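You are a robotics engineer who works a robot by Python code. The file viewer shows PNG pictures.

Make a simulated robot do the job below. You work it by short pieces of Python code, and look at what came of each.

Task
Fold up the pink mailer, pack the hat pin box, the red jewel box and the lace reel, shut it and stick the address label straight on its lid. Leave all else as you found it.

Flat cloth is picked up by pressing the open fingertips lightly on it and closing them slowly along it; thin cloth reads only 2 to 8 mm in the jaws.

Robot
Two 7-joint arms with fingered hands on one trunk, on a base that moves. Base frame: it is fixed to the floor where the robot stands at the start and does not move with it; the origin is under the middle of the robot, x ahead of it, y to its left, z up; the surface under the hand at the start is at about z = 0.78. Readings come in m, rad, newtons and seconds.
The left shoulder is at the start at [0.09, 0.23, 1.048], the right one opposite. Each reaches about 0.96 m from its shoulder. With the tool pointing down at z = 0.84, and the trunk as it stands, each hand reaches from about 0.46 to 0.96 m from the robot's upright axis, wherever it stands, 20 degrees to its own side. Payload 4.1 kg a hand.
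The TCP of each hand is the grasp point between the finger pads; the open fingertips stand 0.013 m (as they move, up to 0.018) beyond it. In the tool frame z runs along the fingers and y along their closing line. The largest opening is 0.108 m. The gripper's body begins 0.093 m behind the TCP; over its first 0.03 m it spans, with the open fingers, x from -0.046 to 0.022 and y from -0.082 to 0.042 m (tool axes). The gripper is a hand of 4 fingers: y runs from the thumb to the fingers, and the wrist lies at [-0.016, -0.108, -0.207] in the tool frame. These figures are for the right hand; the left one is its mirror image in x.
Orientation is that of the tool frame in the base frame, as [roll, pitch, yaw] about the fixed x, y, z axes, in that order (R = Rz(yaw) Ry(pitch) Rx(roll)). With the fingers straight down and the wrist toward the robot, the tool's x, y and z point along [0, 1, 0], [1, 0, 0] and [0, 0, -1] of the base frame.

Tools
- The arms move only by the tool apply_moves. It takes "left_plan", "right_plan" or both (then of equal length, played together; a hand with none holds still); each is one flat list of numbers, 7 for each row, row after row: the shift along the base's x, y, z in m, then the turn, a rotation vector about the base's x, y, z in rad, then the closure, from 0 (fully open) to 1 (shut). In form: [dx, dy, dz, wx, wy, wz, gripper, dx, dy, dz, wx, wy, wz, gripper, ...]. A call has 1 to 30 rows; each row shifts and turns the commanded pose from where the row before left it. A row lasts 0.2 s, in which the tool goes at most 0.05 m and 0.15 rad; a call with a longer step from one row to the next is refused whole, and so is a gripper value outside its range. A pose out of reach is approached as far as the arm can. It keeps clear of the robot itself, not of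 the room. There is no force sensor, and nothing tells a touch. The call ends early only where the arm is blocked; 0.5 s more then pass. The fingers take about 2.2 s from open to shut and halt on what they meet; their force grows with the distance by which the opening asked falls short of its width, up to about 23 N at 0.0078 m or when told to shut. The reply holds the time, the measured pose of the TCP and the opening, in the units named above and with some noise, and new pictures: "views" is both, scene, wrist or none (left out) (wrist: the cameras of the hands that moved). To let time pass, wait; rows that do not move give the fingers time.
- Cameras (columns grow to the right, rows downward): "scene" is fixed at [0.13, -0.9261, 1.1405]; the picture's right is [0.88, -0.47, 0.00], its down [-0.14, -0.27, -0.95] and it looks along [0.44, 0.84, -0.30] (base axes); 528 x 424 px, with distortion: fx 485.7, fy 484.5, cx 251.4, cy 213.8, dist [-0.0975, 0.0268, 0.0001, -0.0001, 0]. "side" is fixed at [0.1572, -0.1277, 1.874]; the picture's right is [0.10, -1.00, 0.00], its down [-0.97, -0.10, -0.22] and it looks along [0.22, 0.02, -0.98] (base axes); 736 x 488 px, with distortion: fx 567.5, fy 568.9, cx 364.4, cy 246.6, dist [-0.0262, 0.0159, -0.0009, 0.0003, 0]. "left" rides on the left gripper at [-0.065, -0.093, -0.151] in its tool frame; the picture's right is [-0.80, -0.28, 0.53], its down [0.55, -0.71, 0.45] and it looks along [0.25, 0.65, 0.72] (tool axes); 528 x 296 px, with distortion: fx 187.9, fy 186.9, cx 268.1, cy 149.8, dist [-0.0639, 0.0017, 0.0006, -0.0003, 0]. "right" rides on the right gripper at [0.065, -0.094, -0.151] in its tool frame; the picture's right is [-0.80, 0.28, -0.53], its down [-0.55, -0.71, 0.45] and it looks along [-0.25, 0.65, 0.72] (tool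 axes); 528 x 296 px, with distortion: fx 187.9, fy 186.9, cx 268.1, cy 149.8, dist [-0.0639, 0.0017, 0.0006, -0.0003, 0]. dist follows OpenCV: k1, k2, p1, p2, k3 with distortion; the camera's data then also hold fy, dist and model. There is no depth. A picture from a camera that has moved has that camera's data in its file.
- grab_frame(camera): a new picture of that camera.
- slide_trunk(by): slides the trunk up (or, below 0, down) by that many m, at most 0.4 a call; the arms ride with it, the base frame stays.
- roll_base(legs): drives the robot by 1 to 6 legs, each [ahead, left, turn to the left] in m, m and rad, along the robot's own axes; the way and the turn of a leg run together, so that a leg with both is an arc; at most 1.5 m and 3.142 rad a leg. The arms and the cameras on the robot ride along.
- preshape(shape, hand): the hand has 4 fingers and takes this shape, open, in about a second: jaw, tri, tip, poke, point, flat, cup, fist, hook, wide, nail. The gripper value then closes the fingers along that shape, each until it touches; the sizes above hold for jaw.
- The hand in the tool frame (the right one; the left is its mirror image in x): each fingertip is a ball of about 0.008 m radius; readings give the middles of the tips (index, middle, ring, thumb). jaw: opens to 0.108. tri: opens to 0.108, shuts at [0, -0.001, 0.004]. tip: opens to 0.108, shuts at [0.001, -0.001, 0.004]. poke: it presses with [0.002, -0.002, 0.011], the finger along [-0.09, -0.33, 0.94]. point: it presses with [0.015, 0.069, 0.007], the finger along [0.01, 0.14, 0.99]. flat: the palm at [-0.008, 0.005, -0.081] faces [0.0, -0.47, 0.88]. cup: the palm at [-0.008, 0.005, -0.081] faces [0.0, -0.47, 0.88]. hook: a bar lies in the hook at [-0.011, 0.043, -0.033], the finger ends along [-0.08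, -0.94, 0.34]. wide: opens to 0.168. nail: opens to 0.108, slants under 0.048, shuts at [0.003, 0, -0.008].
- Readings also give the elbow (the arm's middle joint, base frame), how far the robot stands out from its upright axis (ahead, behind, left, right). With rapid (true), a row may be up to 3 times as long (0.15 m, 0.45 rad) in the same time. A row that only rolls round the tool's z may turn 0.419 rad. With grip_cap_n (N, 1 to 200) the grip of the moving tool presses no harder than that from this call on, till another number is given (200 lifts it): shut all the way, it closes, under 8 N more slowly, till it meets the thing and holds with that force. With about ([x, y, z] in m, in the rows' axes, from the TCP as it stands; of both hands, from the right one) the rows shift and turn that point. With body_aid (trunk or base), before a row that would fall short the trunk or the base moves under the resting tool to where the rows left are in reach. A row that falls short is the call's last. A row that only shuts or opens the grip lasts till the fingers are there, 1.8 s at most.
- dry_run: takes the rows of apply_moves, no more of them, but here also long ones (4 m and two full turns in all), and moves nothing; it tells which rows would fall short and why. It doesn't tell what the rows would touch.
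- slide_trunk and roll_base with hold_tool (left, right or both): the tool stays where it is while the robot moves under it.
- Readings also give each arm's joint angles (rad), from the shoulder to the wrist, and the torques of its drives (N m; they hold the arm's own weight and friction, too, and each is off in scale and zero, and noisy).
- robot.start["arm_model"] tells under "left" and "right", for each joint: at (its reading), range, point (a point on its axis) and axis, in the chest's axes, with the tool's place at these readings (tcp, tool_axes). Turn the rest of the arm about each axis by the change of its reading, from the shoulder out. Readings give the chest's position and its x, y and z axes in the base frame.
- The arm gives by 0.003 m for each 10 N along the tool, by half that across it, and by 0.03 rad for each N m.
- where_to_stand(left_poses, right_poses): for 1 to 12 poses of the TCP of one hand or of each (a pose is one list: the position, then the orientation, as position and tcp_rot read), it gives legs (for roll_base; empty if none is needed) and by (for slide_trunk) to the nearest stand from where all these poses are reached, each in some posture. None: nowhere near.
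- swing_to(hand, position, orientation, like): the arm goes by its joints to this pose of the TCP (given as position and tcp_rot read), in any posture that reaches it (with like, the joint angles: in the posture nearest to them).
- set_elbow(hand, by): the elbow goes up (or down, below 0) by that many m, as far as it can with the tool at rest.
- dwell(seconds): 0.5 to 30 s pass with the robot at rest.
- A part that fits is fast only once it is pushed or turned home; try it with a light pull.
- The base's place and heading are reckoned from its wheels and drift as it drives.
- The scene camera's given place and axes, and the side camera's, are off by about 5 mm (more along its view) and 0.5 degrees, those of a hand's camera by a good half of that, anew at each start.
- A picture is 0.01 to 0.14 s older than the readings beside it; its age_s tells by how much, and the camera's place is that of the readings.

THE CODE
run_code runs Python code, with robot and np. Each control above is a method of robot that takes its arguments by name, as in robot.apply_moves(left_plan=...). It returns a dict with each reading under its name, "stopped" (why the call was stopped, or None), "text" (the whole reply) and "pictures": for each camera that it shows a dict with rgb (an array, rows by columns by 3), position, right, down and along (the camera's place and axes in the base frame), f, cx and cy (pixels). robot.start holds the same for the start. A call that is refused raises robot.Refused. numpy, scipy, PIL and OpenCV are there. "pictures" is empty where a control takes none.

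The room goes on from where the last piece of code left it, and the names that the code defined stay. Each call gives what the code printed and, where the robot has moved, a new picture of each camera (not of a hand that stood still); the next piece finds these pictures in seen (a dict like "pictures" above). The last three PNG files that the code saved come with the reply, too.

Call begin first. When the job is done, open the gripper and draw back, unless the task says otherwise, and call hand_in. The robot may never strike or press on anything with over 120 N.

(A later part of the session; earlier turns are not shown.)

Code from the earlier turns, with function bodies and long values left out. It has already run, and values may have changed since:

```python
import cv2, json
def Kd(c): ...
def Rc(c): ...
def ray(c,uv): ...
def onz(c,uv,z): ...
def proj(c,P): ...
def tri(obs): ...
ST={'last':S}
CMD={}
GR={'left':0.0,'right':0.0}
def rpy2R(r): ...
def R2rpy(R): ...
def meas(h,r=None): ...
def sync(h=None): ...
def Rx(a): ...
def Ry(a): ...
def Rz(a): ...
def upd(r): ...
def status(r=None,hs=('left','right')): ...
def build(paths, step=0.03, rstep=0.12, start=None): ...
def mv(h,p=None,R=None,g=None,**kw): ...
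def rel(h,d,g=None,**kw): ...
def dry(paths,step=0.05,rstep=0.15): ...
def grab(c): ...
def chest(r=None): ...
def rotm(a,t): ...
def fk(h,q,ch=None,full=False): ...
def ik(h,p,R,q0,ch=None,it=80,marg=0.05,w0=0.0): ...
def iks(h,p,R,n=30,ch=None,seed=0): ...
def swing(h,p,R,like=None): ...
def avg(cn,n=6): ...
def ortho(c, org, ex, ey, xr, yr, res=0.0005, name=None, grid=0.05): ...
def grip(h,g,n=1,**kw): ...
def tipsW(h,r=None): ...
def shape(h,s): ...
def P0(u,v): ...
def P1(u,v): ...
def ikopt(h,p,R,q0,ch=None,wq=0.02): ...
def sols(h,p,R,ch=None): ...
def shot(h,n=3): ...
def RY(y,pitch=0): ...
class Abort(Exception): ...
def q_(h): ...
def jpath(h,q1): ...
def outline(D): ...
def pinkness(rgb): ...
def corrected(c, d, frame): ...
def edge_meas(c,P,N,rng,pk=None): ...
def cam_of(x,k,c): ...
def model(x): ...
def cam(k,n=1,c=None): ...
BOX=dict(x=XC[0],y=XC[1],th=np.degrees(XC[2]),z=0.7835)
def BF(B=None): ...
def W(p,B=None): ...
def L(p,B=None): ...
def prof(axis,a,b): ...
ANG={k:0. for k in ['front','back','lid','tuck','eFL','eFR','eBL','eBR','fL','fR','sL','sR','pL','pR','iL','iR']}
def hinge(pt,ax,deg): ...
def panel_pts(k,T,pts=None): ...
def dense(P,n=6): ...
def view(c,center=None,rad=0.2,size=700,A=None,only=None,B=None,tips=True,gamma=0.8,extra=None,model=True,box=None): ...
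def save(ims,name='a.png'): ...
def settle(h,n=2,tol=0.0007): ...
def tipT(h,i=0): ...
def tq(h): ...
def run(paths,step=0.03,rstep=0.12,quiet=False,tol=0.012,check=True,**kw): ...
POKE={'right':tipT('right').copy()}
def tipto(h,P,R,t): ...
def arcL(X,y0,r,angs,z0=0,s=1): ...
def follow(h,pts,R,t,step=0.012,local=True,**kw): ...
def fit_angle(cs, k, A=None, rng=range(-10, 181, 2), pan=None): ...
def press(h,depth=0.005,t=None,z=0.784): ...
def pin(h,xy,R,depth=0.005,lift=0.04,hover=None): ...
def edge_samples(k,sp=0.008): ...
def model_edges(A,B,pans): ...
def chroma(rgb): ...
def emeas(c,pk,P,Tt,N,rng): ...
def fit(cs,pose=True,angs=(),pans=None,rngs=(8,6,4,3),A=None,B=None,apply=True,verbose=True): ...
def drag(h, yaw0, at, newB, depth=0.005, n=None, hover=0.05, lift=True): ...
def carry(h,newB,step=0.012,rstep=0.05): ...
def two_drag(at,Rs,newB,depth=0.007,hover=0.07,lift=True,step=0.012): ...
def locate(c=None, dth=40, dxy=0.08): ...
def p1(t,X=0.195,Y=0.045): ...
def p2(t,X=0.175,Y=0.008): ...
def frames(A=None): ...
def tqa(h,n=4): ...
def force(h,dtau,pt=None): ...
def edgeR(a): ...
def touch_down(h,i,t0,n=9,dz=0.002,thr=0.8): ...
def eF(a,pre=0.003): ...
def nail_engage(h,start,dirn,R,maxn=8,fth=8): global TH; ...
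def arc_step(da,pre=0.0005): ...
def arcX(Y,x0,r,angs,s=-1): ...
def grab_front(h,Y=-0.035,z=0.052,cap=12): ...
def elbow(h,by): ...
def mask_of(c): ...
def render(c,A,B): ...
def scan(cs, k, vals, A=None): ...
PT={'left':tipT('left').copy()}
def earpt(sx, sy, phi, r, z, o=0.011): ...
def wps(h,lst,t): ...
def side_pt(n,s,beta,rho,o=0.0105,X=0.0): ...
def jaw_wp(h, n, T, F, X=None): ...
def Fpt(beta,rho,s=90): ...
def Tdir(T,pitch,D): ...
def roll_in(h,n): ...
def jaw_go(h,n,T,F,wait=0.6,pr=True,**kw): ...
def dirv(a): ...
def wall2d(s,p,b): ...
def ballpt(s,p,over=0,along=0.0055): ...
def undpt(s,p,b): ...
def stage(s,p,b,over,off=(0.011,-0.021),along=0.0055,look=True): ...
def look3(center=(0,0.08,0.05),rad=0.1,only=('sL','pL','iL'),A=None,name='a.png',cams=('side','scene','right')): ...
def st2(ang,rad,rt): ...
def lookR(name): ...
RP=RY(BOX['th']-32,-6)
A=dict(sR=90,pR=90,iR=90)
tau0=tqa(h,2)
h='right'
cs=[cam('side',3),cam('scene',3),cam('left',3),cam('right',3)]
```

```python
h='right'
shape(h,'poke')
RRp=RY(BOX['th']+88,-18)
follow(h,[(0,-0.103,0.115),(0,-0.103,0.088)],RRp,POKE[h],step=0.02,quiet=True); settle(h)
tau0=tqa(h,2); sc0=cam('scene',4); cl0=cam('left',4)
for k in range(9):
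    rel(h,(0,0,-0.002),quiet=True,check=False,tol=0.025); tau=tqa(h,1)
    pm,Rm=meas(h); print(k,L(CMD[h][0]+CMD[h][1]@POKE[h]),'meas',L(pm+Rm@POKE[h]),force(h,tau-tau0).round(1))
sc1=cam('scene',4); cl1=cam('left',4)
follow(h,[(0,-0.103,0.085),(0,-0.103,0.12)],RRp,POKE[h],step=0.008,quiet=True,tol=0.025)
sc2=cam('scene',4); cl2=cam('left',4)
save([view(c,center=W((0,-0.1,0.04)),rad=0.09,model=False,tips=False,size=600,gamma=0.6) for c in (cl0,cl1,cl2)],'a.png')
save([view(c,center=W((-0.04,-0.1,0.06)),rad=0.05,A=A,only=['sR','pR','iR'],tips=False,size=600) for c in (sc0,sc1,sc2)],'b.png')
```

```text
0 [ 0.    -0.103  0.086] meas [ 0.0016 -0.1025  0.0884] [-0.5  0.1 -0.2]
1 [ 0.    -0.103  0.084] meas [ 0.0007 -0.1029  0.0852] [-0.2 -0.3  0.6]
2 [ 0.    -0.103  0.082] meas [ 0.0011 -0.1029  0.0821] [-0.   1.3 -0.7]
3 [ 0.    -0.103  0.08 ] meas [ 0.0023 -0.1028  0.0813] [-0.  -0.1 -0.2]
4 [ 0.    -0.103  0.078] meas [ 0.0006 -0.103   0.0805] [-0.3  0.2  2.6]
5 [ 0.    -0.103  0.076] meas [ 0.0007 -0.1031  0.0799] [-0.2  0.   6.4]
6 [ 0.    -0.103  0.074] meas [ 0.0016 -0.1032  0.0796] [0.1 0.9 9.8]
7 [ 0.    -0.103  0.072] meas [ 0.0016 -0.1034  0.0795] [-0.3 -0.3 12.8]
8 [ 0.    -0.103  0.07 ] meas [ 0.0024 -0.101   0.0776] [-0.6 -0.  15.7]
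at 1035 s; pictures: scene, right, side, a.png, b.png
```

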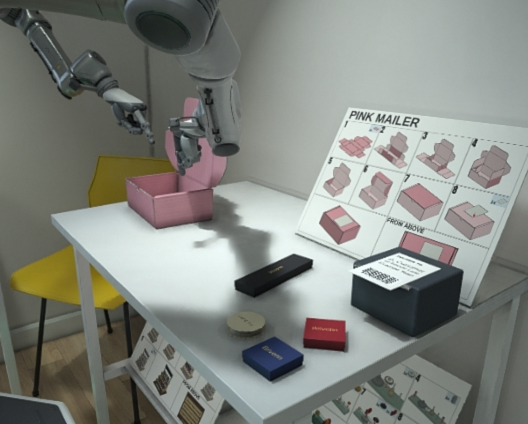

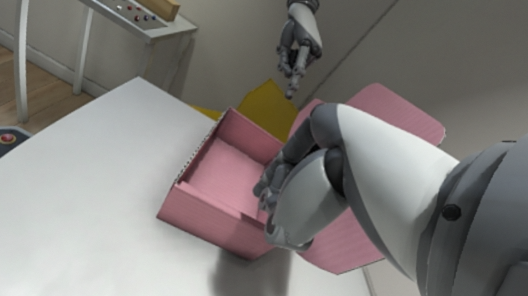

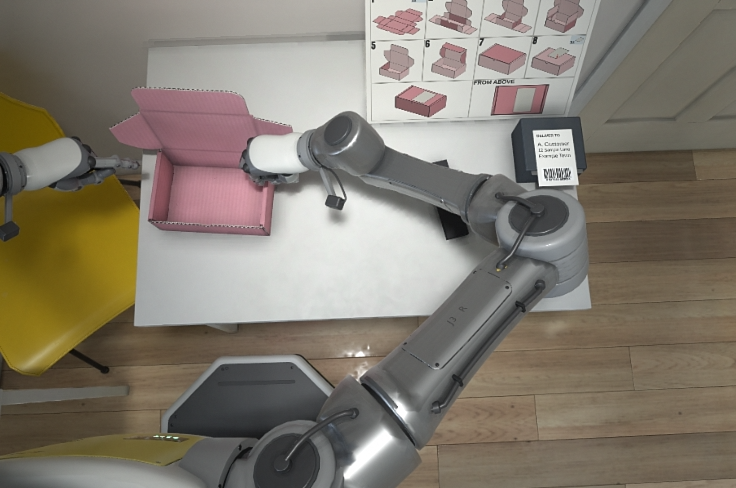

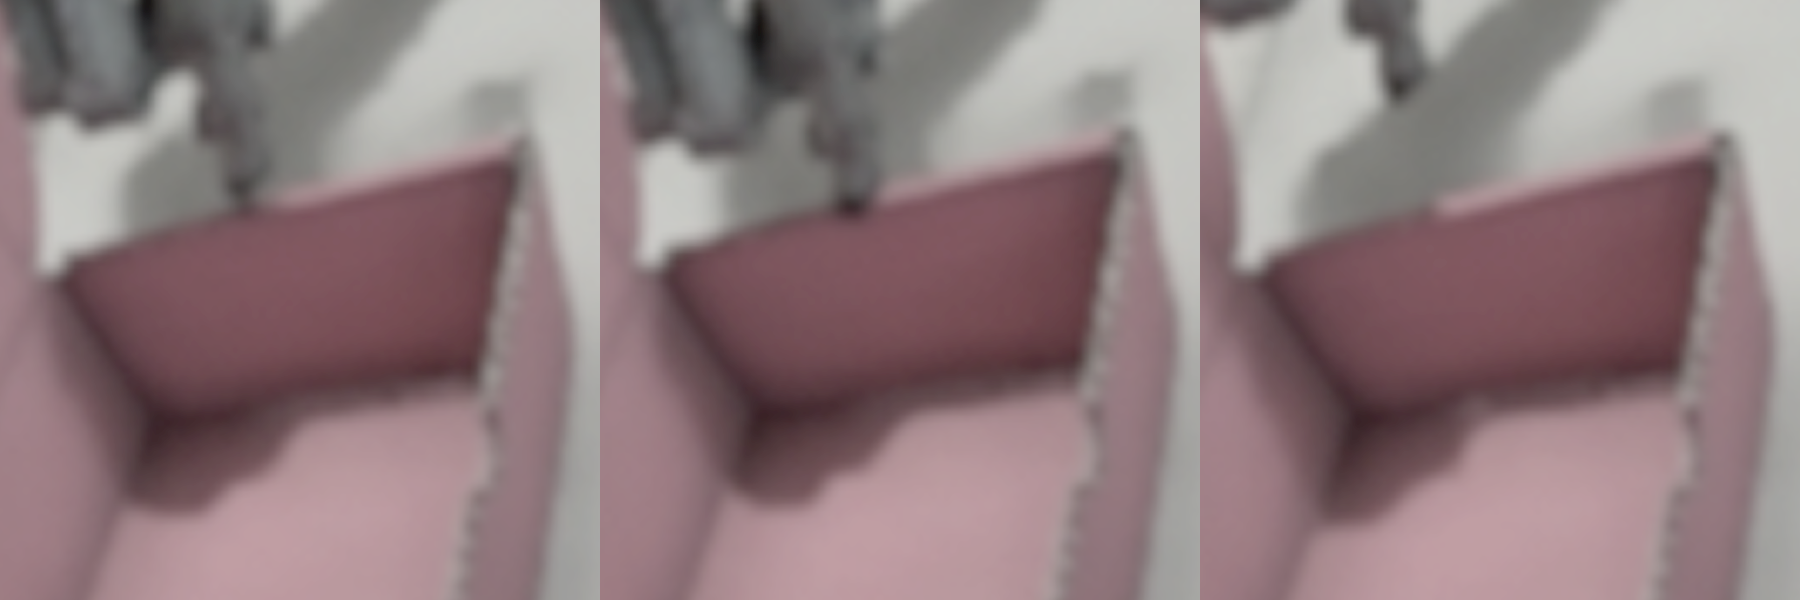

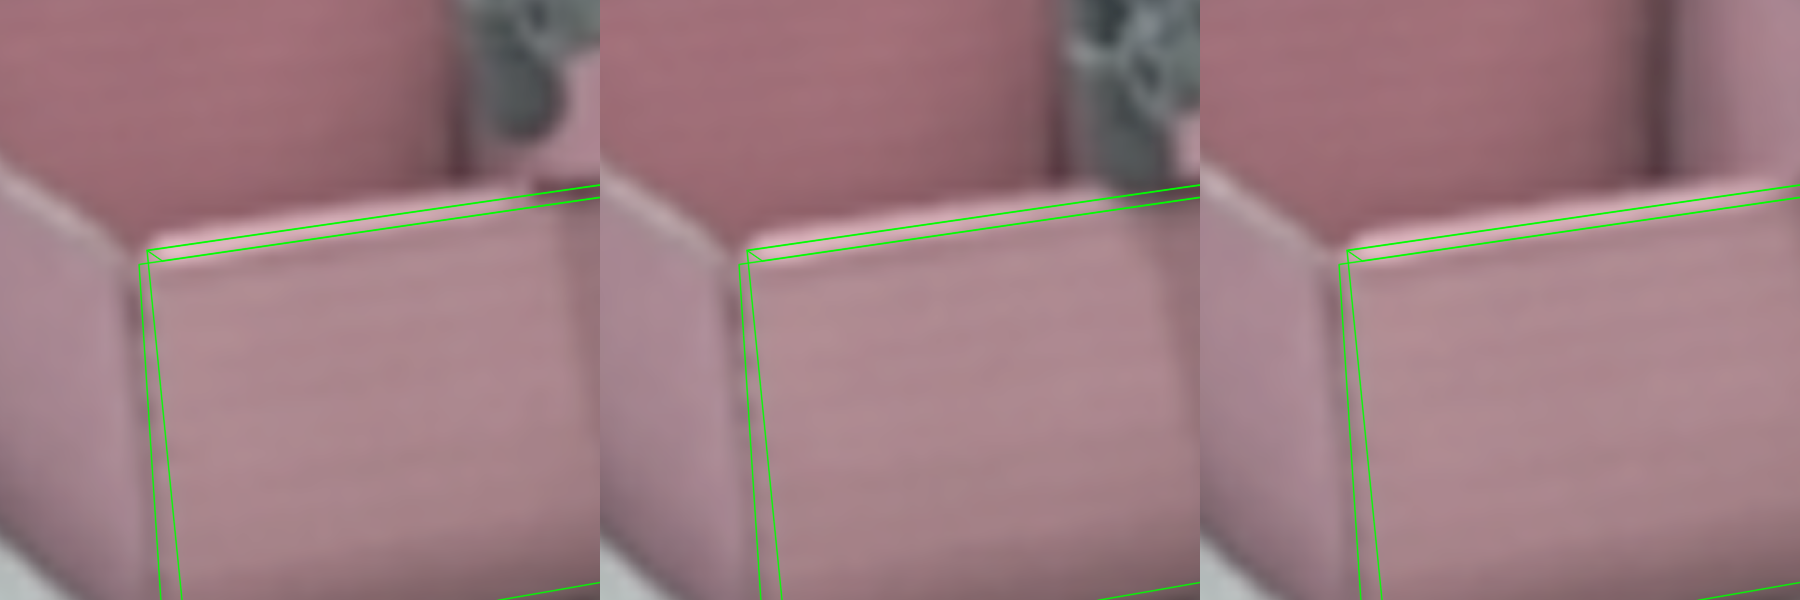

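```python
h='right'
run({h:[(W((-0.08,-0.2,0.17)),RY(60,-8)),(np.array([0.36,-0.15,0.98]),RY(20,0))]})
shape(h,'jaw')
cs=[cam('side',4),cam('scene',4),cam('right',4)]
save([cv2.resize(cs[2]['rgb'],None,fx=2.5,fy=2.5,interpolation=cv2.INTER_CUBIC)],'a.png')
save([view(cs[0],box=(410,100,610,310),size=1000,model=False,tips=False)],'b.png')
save([view(cs[1],box=(210,230,470,400),size=900,model=False,tips=False)],'c.png')
```

```text
right p [ 0.3604 -0.1468  0.9812] err [0.4 3.2 1.2] rerr [-0.1  0.1 -0.1] w 0.0 poke q [-0.02  0.47  0.56  2.4  -2.29  1.87  3.02]
at 1041 s; pictures: scene, right, side, a.png, b.png, c.png
```

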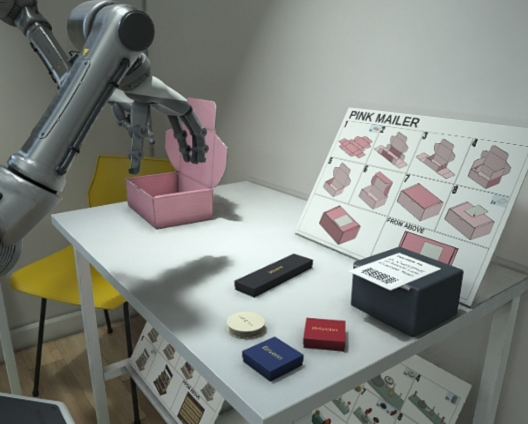

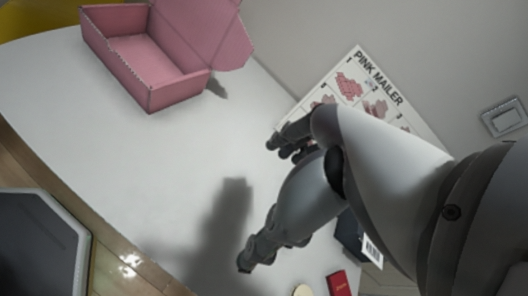

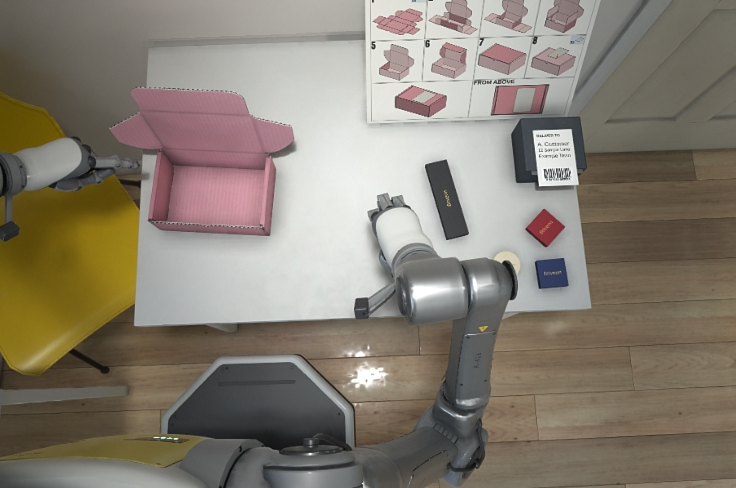

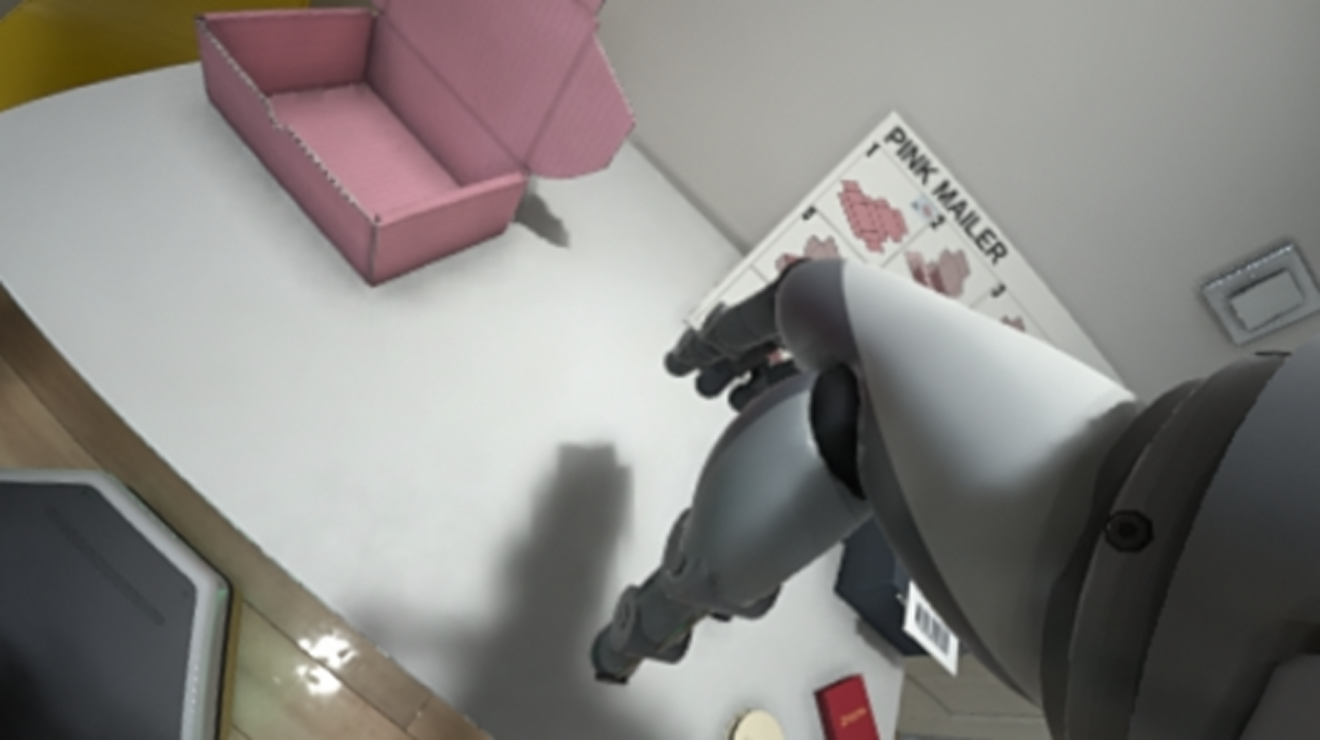

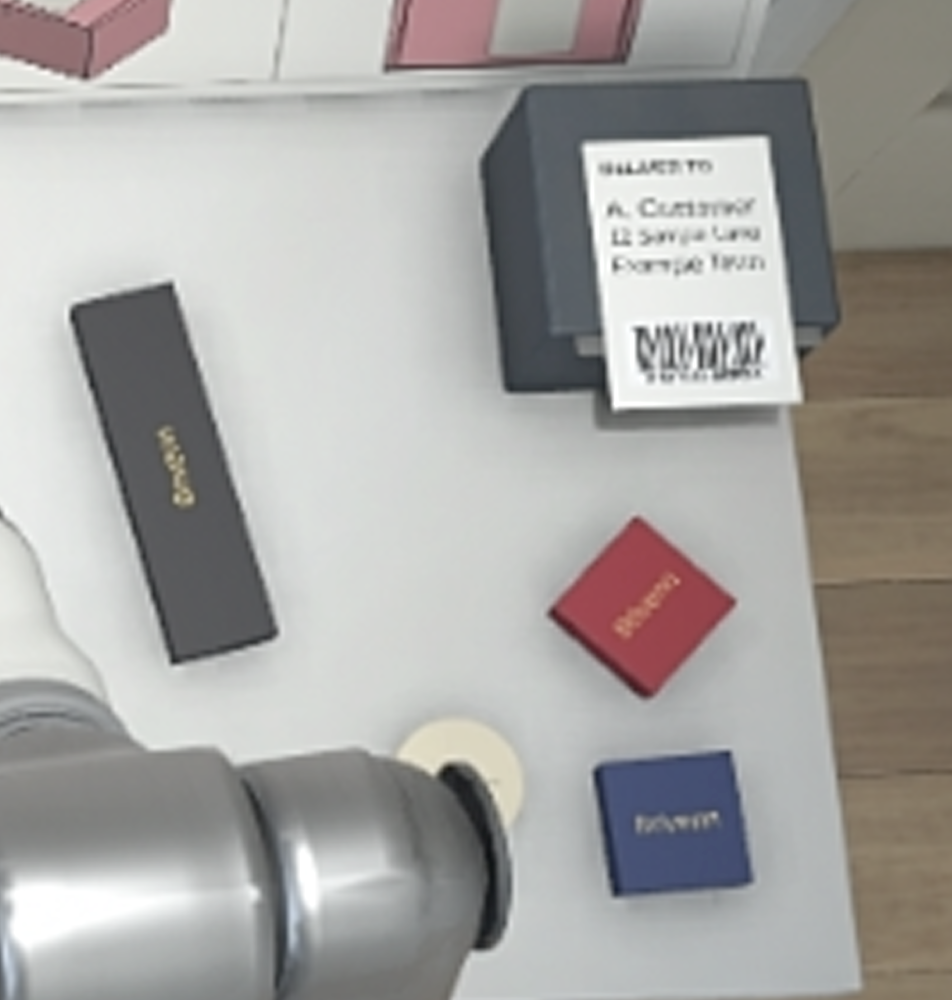

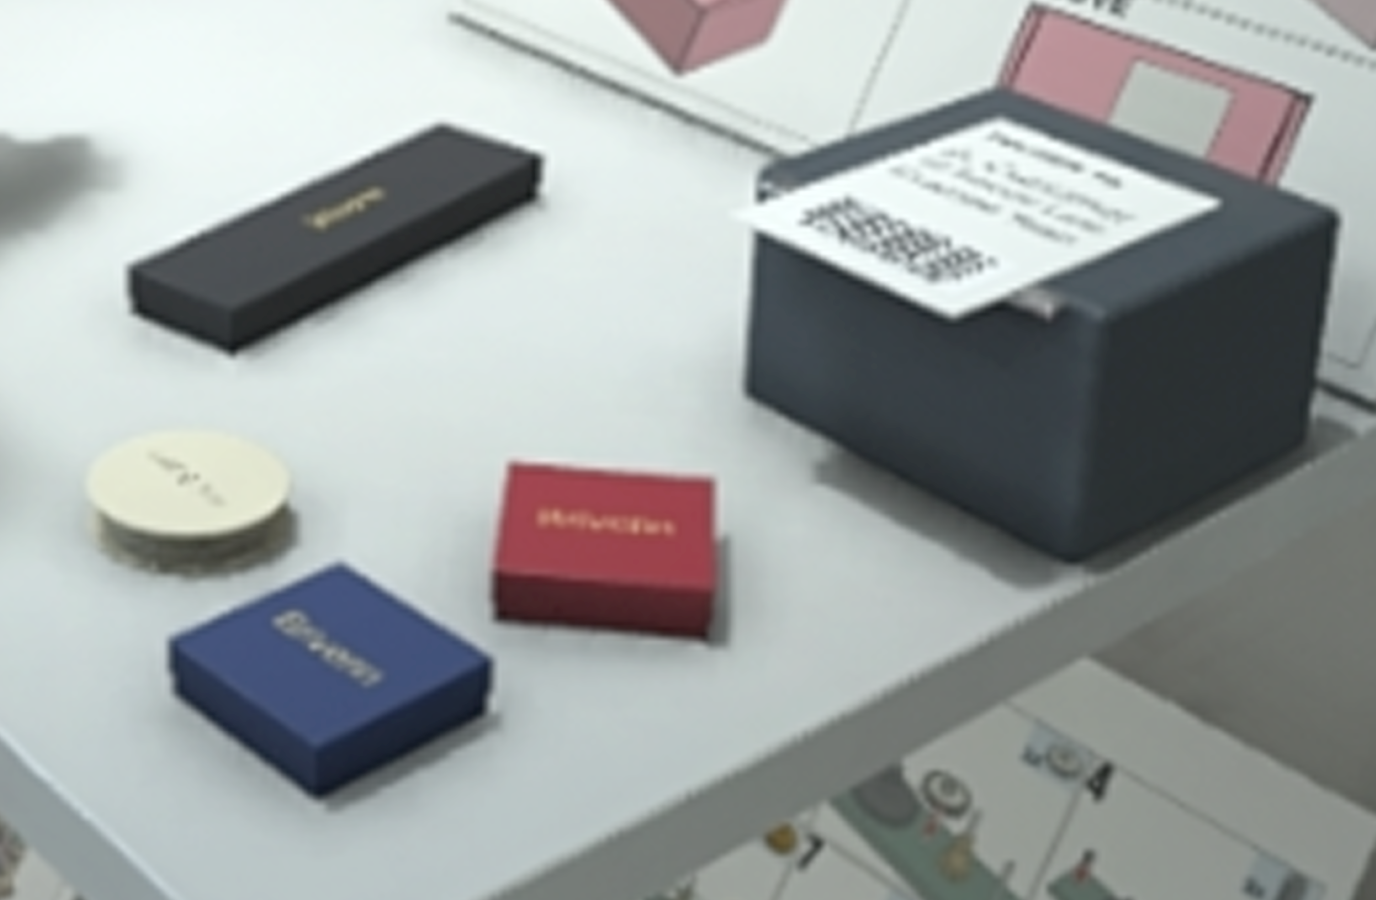

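```python
def sd_(p): return np.array(p)/(1000/210)+[410,100]
def sc_(p): return np.array(p)/(900/170)+[210,230]
pairs={'black':[((76,305),(440,124)),((172,283),(541,157)),((277,630),(232,312)),((175,655),(129,270))],
'red':[((638,516),(716,478)),((737,600),(712,590)),((655,692),(494,573)),((556,608),(511,463))],
'label':[((582,139),(998,118)),((768,135),(1222,203)),((803,402),(953,320)),((611,409),(730,213))],
'reel':[((460,780),(188,483))],
'blue':[((600,765),(338,563)),((731,752),(494,660)),((752,880),(318,745)),((617,890),(169,642))]}
OBJ={}
for k,v in pairs.items():
    P=[]
    for a,b in v:
        try: r=tri([cs[0],cs[1]],[sd_(a),sc_(b)])
        except TypeError: r=tri([(cs[0],sd_(a)),(cs[1],sc_(b))])
        print(k,r); P.append(r[0] if isinstance(r,tuple) else r)
    OBJ[k]=np.array(P)
    if len(P)==4:
        P=OBJ[k]; d=np.roll(P,-1,0)-P; print(' centre',P.mean(0),'sides',np.linalg.norm(d,axis=1).round(4),'dirs',np.degrees(np.arctan2(d[:,1],d[:,0])).round(1))
```

```text
black (array([ 0.5794, -0.2161,  0.7994]), [array([-0.2,  0.4]), array([ 0.4, -0.2])])
black (array([ 0.594 , -0.2565,  0.7987]), [array([-0.1,  0.2]), array([ 0.2, -0.1])])
black (array([ 0.446 , -0.3094,  0.7981]), [array([-0.1,  0.2]), array([ 0.3, -0.1])])
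black (array([ 0.4317, -0.268 ,  0.7976]), [array([-0.1,  0.1]), array([ 0.2, -0.1])])
 centre [ 0.5128 -0.2625  0.7985] sides [0.043  0.1572 0.0438 0.1566] dirs [ -70.1 -160.3  109.1   19.4]
red (array([ 0.5098, -0.458 ,  0.7993]), [array([ 0.1, -0.1]), array([-0.1,  0.1])])
red (array([ 0.4767, -0.4999,  0.799 ]), [array([-0.2,  0.3]), array([ 0.4, -0.2])])
red (array([ 0.4347, -0.467 ,  0.7983]), [array([-0.1,  0.1]), array([ 0.2, -0.1])])
red (array([ 0.4671, -0.4251,  0.7989]), [array([ 0.1, -0.2]), array([-0.3,  0.1])])
 centre [ 0.4721 -0.4625  0.7989] sides [0.0534 0.0534 0.053  0.054 ] dirs [-128.3  142.    52.3  -37.6]
label (array([ 0.6477, -0.4124,  0.8588]), [array([-0.3,  0.4]), array([ 0.6, -0.3])])
label (array([ 0.6571, -0.4887,  0.859 ]), [array([-0.3,  0.4]), array([ 0.5, -0.3])])
label (array([ 0.5436, -0.5046,  0.8582]), [array([-0.3,  0.4]), array([ 0.6, -0.3])])
label (array([ 0.5338, -0.428 ,  0.8586]), [array([ 0., -0.]), array([-0.,  0.])])
 centre [ 0.5955 -0.4584  0.8586] sides [0.0769 0.1146 0.0772 0.1149] dirs [ -83.  -172.1   97.3    7.8]
reel (array([ 0.3905, -0.3885,  0.7956]), [array([-0.1,  0.2]), array([ 0.3, -0.1])])
blue (array([ 0.4022, -0.4453,  0.7986]), [array([ 0.1, -0.1]), array([-0.2,  0.1])])
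blue (array([ 0.4127, -0.4991,  0.7989]), [array([ 0.1, -0.2]), array([-0.3,  0.1])])
blue (array([ 0.3602, -0.5085,  0.7992]), [array([ 0.1, -0.1]), array([-0.2,  0.1])])
blue (array([ 0.3511, -0.4541,  0.7969]), [array([ 0., -0.]), array([-0.1,  0. ])])
 centre [ 0.3816 -0.4767  0.7984] sides [0.0548 0.0534 0.0552 0.0519] dirs [ -79.  -169.9   99.4    9.8]
at 1041 s; pictures: none, as the robot has not moved
```

```python
print(ST['last']['chest position'],ST['last']['trunk travel left (down, up)'])
print([j['range'] for j in robot.start['arm_model']['right']['joints']] if 'joints' in robot.start['arm_model']['right'] else robot.start['arm_model']['right'].keys())
for name,p,y in [('black',(0.5128,-0.2625,0.795),109.5),('black',(0.5128,-0.2625,0.795),-70.5),('place',W((0.005,0,0.015)),2.4),('red',(0.472,-0.4625,0.795),-37.7),('red',(0.472,-0.4625,0.795),52.3),('place2',W((-0.016,0.02,0.015)),92.4),('reel',(0.39,-0.3885,0.795),60)]:
    print(name,y)
    for s in sols('right',p,RY(y))[:3]: print('   ',s)
```

```text
[-0.0787, 0.1409, 1.267] [-0.774, 0.166]
dict_keys(['at', 'range', 'point', 'axis', 'slides', 'tcp', 'tool_axes'])
black 109.5
    (0.76, array([ 0.82,  1.14, -1.52,  0.88, -0.62,  1.25,  0.85]), array([ 0.28, -0.36,  1.17]))
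    (0.7, array([ 0.97,  1.16, -1.87,  0.93, -0.37,  1.16,  0.74]), array([ 0.29, -0.35,  1.2 ]))
    (0.68, array([ 0.67,  1.13, -0.93,  1.23,  2.04, -1.32, -1.8 ]), array([ 0.26, -0.37,  1.16]))
black -70.5
    (0.68, array([ 1.21,  1.15, -1.88,  1.56, -2.19,  1.19, -0.77]), array([ 0.33, -0.33,  1.26]))
    (0.66, array([ 1.19,  1.16, -1.84,  1.57, -2.2 ,  1.21, -0.78]), array([ 0.32, -0.33,  1.26]))
    (0.52, array([ 0.71,  1.19, -1.39,  1.86,  0.62, -1.49,  2.47]), array([ 0.25, -0.38,  1.17]))
place 2.4
    (0.64, array([ 1.1 ,  0.53, -1.77,  1.87,  0.35, -1.37,  2.03]), array([ 0.38, -0.14,  1.13]))
    (0.61, array([ 1.03,  0.53, -1.69,  1.86,  0.32, -1.4 ,  1.96]), array([ 0.37, -0.15,  1.1 ]))
    (0.54, array([ 0.87,  0.51, -1.5 ,  1.85,  0.23, -1.46,  1.78]), array([ 0.34, -0.16,  1.05]))
red -37.7
    (0.87, array([-0.14,  0.82,  0.04,  1.65,  0.33, -1.09,  0.91]), array([ 0.04, -0.37,  1.01]))
    (0.85, array([ 0.17,  1.49, -1.02,  1.66,  0.33, -0.67,  1.89]), array([ 0.12, -0.45,  1.22]))
    (0.85, array([ 0.04,  1.43, -0.81,  1.66,  0.36, -0.72,  1.75]), array([ 0.1 , -0.45,  1.19]))
red 52.3
    (0.83, array([ 0.37,  1.36, -1.21,  0.86, -0.23,  0.92,  1.16]), array([ 0.16, -0.43,  1.18]))
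    (0.76, array([ 0.19,  1.29, -0.44,  1.12,  2.1 , -0.99, -1.37]), array([ 0.14, -0.43,  1.16]))
    (0.73, array([ 0.09,  1.02,  0.09,  1.15,  1.61, -1.28, -1.27]), array([ 0.12, -0.4 ,  1.08]))
place2 92.4
    (0.74, array([ 0.73,  0.56, -1.08,  1.78,  1.1 , -0.97, -0.34]), array([ 0.31, -0.19,  1.03]))
    (0.73, array([ 0.84,  0.61, -1.24,  1.78,  1.14, -0.83, -0.26]), array([ 0.34, -0.2 ,  1.07]))
    (0.72, array([ 0.51,  0.34, -0.73,  1.75,  0.95, -1.28, -0.54]), array([ 0.25, -0.15,  0.96]))
reel 60
    (1.02, array([ 0.15,  1.54, -1.12,  1.38, -0.21,  0.66,  1.04]), array([ 0.11, -0.46,  1.23]))
    (0.89, array([-0.2 ,  1.1 , -0.04,  1.21, -1.22,  1.11,  1.54]), array([ 0.04, -0.43,  1.09]))
    (0.87, array([-0.19,  1.35, -0.23,  1.61,  2.  , -0.84, -1.26]), array([ 0.06, -0.46,  1.18]))
at 1041 s; pictures: none, as the robot has not moved
```

```python
h='right'
pT=np.array([0.47,-0.27,1.0]); RT=RY(-60)
ss=sols(h,pT,RT)
for s in ss[:6]: print(s)
```

```text
(0.5, array([ 1.6 ,  1.57, -1.91,  2.02, -2.09,  1.35, -1.07]), array([ 0.22, -0.4 ,  1.39]))
(0.5, array([ 1.6 ,  1.57, -1.9 ,  2.02, -2.09,  1.35, -1.07]), array([ 0.22, -0.4 ,  1.39]))
(0.23, array([ 0.69, -0.17,  0.75,  2.03, -0.87, -1.73,  0.18]), array([0.26, 0.02, 0.98]))
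(0.16, array([ 1.48,  1.62, -1.99,  2.35,  0.84, -1.42,  2.4 ]), array([ 0.21, -0.41,  1.37]))
(0.16, array([ 1.49,  1.62, -2.  ,  2.35,  0.84, -1.41,  2.41]), array([ 0.21, -0.41,  1.37]))
(0.16, array([ 1.25,  1.63, -1.71,  2.35,  0.84, -1.48,  2.36]), array([ 0.2 , -0.42,  1.35]))
at 1041 s; pictures: none, as the robot has not moved
```

```python
h='right'
pT=np.array([0.5128,-0.2625,0.91]); RT=RY(-70.5)
ss=sols(h,pT,RT)
for s in ss[:6]: print(s)
cand=[s for s in ss if s[1][5]<0 and s[1][4]>0]
jpath(h,cand[0][1]); print(); jpath(h,ss[0][1])
print(robot.start['arm_model']['right']['range'])
```

```text
(0.68, array([ 1.38,  1.33, -1.84,  1.75, -2.09,  1.33, -0.88]), array([ 0.3 , -0.36,  1.33]))
(0.68, array([ 1.4 ,  1.33, -1.85,  1.75, -2.09,  1.32, -0.88]), array([ 0.3 , -0.36,  1.33]))
(0.42, array([ 1.07,  1.38, -1.62,  2.09,  0.84, -1.51,  2.51]), array([ 0.26, -0.39,  1.28]))
(0.42, array([ 1.07,  1.38, -1.62,  2.09,  0.84, -1.51,  2.51]), array([ 0.26, -0.39,  1.28]))
(0.42, array([ 1.07,  1.38, -1.62,  2.09,  0.84, -1.51,  2.51]), array([ 0.26, -0.39,  1.28]))
(0.32, array([ 0.48, -0.08,  0.52,  1.77, -0.79, -1.68,  0.72]), array([ 0.22, -0.03,  0.94]))
0.0 tcp [ 0.36 -0.15  0.98] wrist [ 0.26 -0.2   1.19] elbow [ 0.06 -0.27  0.93]
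0.2 tcp [0.35 0.07 1.12] wrist [ 0.29 -0.13  1.23] elbow [ 0.15 -0.3   0.98]
0.4 tcp [0.31 0.15 1.26] wrist [ 0.34 -0.09  1.25] elbow [ 0.22 -0.33  1.04]
0.6 tcp [0.45 0.17 1.27] wrist [ 0.39 -0.05  1.23] elbow [ 0.27 -0.35  1.12]
0.8 tcp [0.6  0.05 1.06] wrist [ 0.44 -0.07  1.18] elbow [ 0.28 -0.37  1.2 ]
1.0 tcp [ 0.51 -0.26  0.91] wrist [ 0.46 -0.16  1.12] elbow [ 0.26 -0.39  1.28]

0.0 tcp [ 0.36 -0.15  0.98] wrist [ 0.26 -0.2   1.19] elbow [ 0.06 -0.27  0.93]
0.2 tcp [ 0.43 -0.06  0.99] wrist [ 0.33 -0.1   1.2 ] elbow [ 0.17 -0.29  0.98]
0.4 tcp [0.48 0.01 0.98] wrist [ 0.37 -0.02  1.19] elbow [ 0.26 -0.31  1.06]
0.6 tcp [0.51 0.01 0.94] wrist [0.4  0.   1.15] elbow [ 0.31 -0.32  1.15]
0.8 tcp [ 0.52 -0.09  0.91] wrist [ 0.43 -0.05  1.12] elbow [ 0.32 -0.34  1.25]
1.0 tcp [ 0.51 -0.26  0.91] wrist [ 0.46 -0.17  1.11] elbow [ 0.3  -0.36  1.33]
[[-1.15192, 2.96706], [-0.40143, 2.56563], [-2.56563, 2.56563], [0.03491, 2.51327], [-2.86234, 2.86234], [-2.00713, 2.00713], [-3.00197, 3.00197]]
at 1041 s; pictures: none, as the robot has not moved
```

```python
h='right'
pT=np.array([0.45,-0.28,0.95]); RT=RY(55)
ss=sols(h,pT,RT)
for s in ss[:6]: print(s)
cand=[s for s in ss if s[1][5]>0 and abs(s[1][4])<0.8]
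jpath(h,cand[0][1])
```

```text
(0.84, array([-0.09,  1.29, -0.01,  1.61, -1.32,  1.07,  2.16]), array([ 0.08, -0.45,  1.16]))
(0.77, array([ 0.61,  1.77, -1.3 ,  1.74, -0.5 ,  0.52,  1.66]), array([ 0.13, -0.45,  1.33]))
(0.5, array([-0.13,  1.21,  0.14,  2.01,  1.57, -1.17, -0.54]), array([ 0.06, -0.44,  1.13]))
(0.5, array([ 0.03,  1.69, -0.39,  2.01,  1.93, -0.63, -0.66]), array([ 0.1 , -0.46,  1.3 ]))
(0.5, array([-0.14,  1.47, -0.05,  2.01,  1.73, -0.87, -0.57]), array([ 0.08, -0.46,  1.22]))
(0.5, array([-0.04,  1.64, -0.28,  2.01,  1.89, -0.68, -0.63]), array([ 0.09, -0.46,  1.29]))
0.0 tcp [ 0.36 -0.15  0.98] wrist [ 0.26 -0.2   1.19] elbow [ 0.06 -0.27  0.93]
0.2 tcp [ 0.37 -0.06  1.  ] wrist [ 0.31 -0.16  1.2 ] elbow [ 0.12 -0.33  0.99]
0.4 tcp [ 0.35 -0.01  1.  ] wrist [ 0.35 -0.14  1.19] elbow [ 0.16 -0.38  1.07]
0.6 tcp [ 0.35 -0.03  0.98] wrist [ 0.39 -0.16  1.17] elbow [ 0.18 -0.42  1.16]
0.8 tcp [ 0.4  -0.1   0.96] wrist [ 0.42 -0.24  1.15] elbow [ 0.17 -0.44  1.25]
1.0 tcp [ 0.45 -0.28  0.95] wrist [ 0.4  -0.38  1.16] elbow [ 0.13 -0.45  1.33]
at 1041 s; pictures: none, as the robot has not moved
```

```python
h='right'
swing(h,pT,RT,like=[0.75,1.7,-1.55,1.74,-0.2,0.5,1.4])
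run({h:[(np.array([0.47,-0.27,0.93]),RY(20),0.3),(np.array([0.49,-0.265,0.91]),RY(-25)),(np.array([0.5128,-0.2625,0.89]),RY(-70.5))]})
settle(h)
c=cam('right',3)
def objview(c,P,rad=0.12,size=700,z0=0.781):
    P=np.array(P); Q=P.copy(); Q[:,2]=z0
    return view(c,center=P.mean(0),rad=rad,model=False,extra=np.vstack([P,Q]),size=size)
save([objview(c,OBJ['black'],0.14),objview(cam('scene'),OBJ['black'],0.14)],'a.png')
```

```text
right p [ 0.4501 -0.2795  0.9509] err [0.1 0.5 0.9] rerr [ 0.2 -0.2  0. ] w 0.1042 jaw q [ 0.84  1.8  -1.58  1.78 -0.42  0.49  1.59]
right p [ 0.5128 -0.2622  0.8902] err [0.  0.3 0.2] rerr [ 0.2 -0.   0.1] w 0.0765 jaw q [ 0.74  1.31 -1.23  2.06  0.73 -1.64  2.41]
at 1053 s; pictures: scene, right, side, a.png
```

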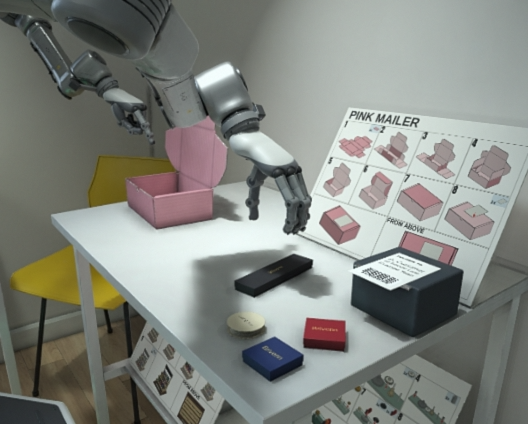

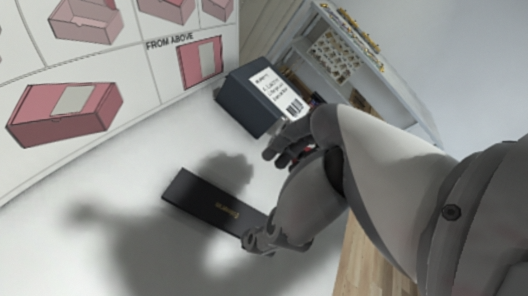

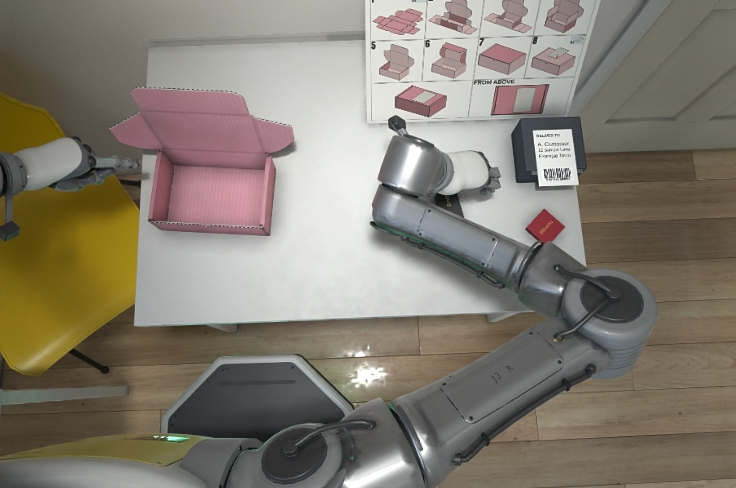

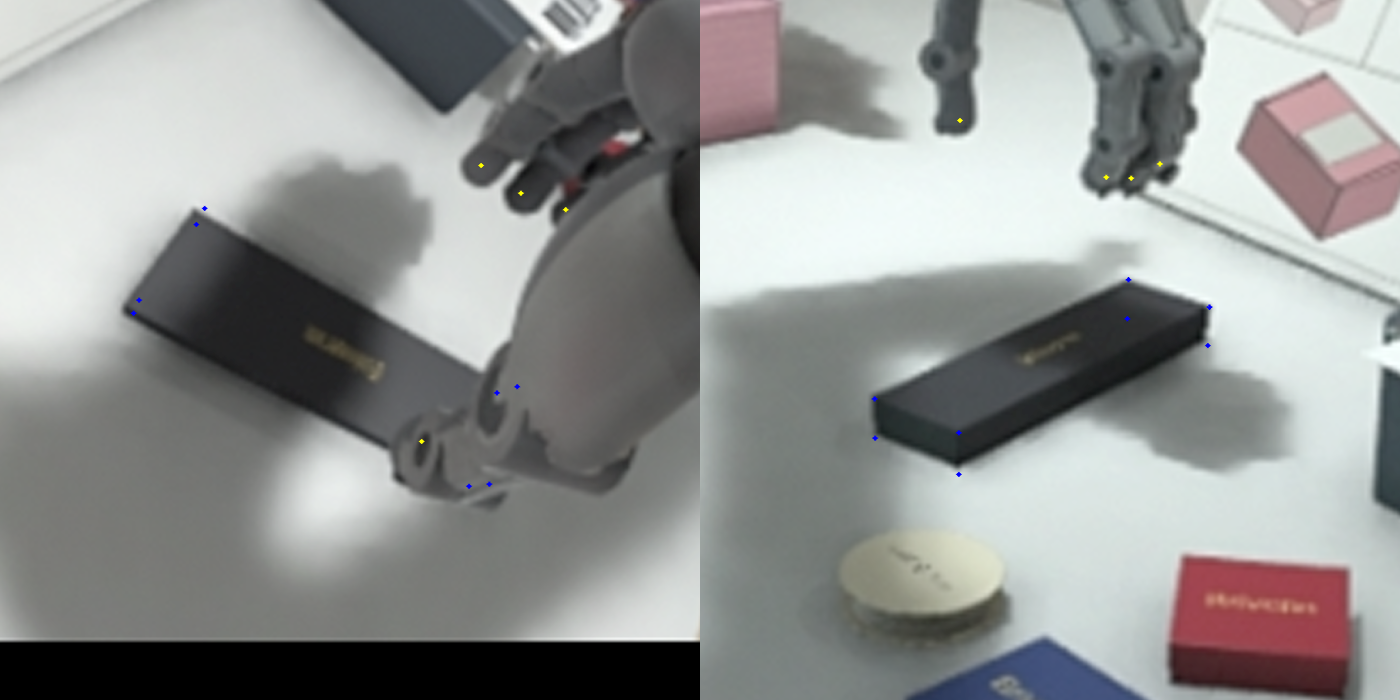

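```python
def unzoom(c,center,rad,p,size=700):
    center=np.array(center,float); uv=proj(c,center)[0]; d=abs((center-c['position'])@Rc(c)[2]); r=min(rad*c['f']/d,200)
    return uv-r+np.array(p)*2*r/size
ctr=OBJ['black'].mean(0)
for i,p in [(1,(196,210)),(0,(128,299))]:
    uv=unzoom(c,ctr,0.14,p); a,b=pairs['black'][i]
    print(tri([(c,uv),(cs[0],sd_(a)),(cs[1],sc_(b))]), onz(c,uv,0.795),onz(c,uv,0.7985))
a,b=pairs['black'][2]
top=OBJ['black'][2]
for z in (0.781,0.783,0.785): print(z,(proj(cs[1],[top[0],top[1],z])[0]-[210,230])*900/170)
```

```text
(array([ 0.5949, -0.2552,  0.7976]), [array([ 1. , -0.3]), array([-0.8, -0.1]), array([0.2, 0.2])]) [[ 0.5959 -0.2549  0.795 ]] [[ 0.5951 -0.2535  0.7985]]
(array([ 0.5807, -0.2148,  0.7983]), [array([1.4, 0.2]), array([-0.8, -0.1]), array([ 0.7, -0. ])]) [[ 0.5825 -0.2146  0.795 ]] [[ 0.5819 -0.2138  0.7985]]
0.781 [233.5493 362.6118]
0.783 [233.5505 356.6776]
0.785 [233.5517 350.7327]
at 1053 s; pictures: none, as the robot has not moved
```

```python
h='right'; R=RY(-70.5)
pc=np.array([0.514,-0.261,0.0])+R[:,0]*0.004
mv(h,pc+[0,0,0.825],R,g=0.35,step=0.02,quiet=True); settle(h)
mv(h,pc+[0,0,0.7945],R,step=0.01); settle(h)
print(tipsW(h))
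r=grip(h,1.0,2,grip_cap_n=10); print('w',r[h+'_grip_width']); print(tipsW(h))
rel(h,(0,0,0.03),step=0.008)
c=cam('right',2); sc=cam('scene',2)
save([view(c,center=meas(h)[0],rad=0.12,model=False),view(sc,center=meas(h)[0],rad=0.12,model=False)],'a.png')
```

```text
right p [ 0.5158 -0.2611  0.7941] err [-2.  -1.4 -0.4] rerr [ 0.  -0.4 -0. ] w 0.0712 jaw q [ 0.66  1.18 -1.31  1.87  0.6  -1.53  2.44]
[[ 0.5416 -0.2993  0.7924]
 [ 0.525  -0.3057  0.7917]
 [ 0.5088 -0.3111  0.7959]
 [ 0.5011 -0.2227  0.7923]]
w 0.0395
[[ 0.5364 -0.2838  0.7922]
 [ 0.5195 -0.29    0.7921]
 [ 0.503  -0.294   0.7959]
 [ 0.5075 -0.2339  0.7924]]
right p [ 0.52   -0.2615  0.8258] err [ 2.2 -1.8  1.3] rerr [-0.3  0.  -0. ] w 0.0382 jaw q [ 0.7   1.22 -1.3   1.92  0.64 -1.57  2.43]
at 1060 s; pictures: scene, right, side, a.png
```

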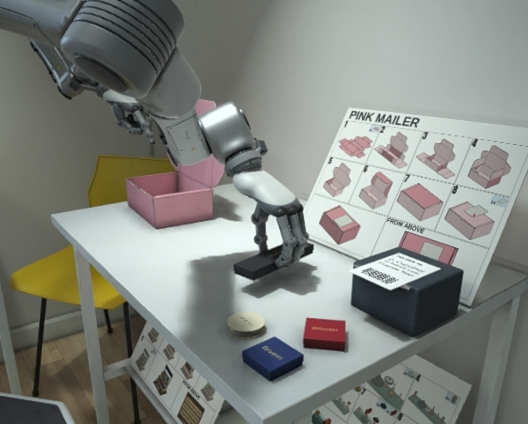

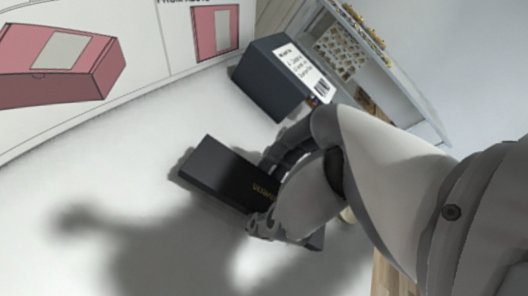

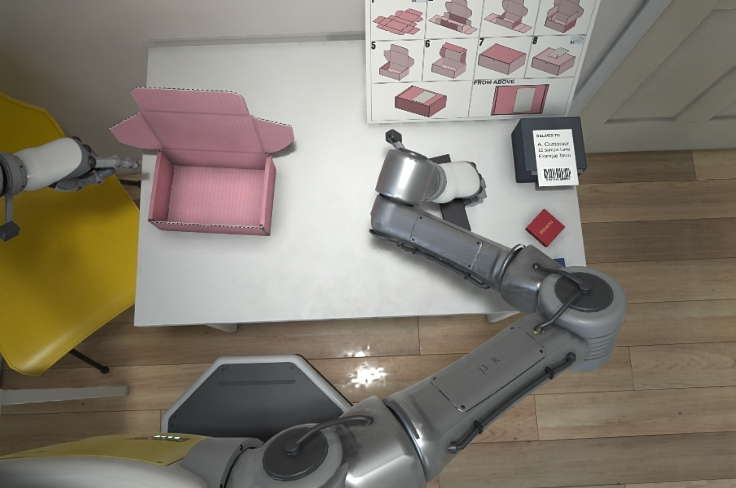

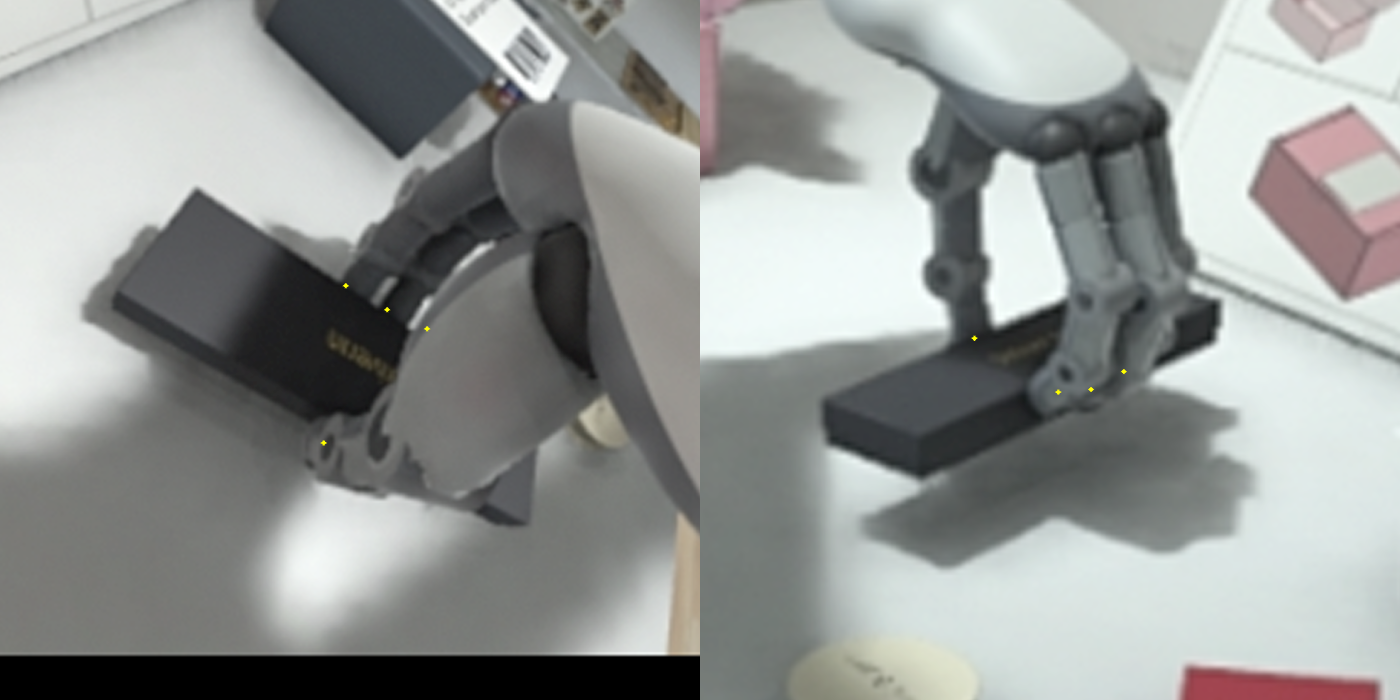

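```python
h='right'; th=BOX['th']
run({'left':[(np.array([0.40,0.47,0.96]),RY(-50,-5))]},quiet=True)
run({h:[(np.array([0.50,-0.25,0.89]),RY(-65)),(np.array([0.46,-0.1,0.91]),RY(-25)),(np.array([0.45,0.08,0.91]),RY(th)),(W((-0.002,0.004,0.115)),RY(th))]},step=0.025,rstep=0.1)
settle(h)
cs=[cam('side',2),cam('scene',2),cam('right',3),cam('left',2)]
save([view(c,center=W((0,0,0.07)),rad=0.17,size=600,only=['front','back','iL','iR','base']) for c in (cs[0],cs[2],cs[3])],'a.png')
```

```text
right p [0.4731 0.1953 0.9014] err [ 4.1 -3.   2.9] rerr [-0.2 -0.2 -0.4] w 0.039 jaw q [ 1.05  0.58 -1.48  2.08  0.43 -1.64  1.84]
at 1069 s; pictures: scene, right, left, side, a.png
```

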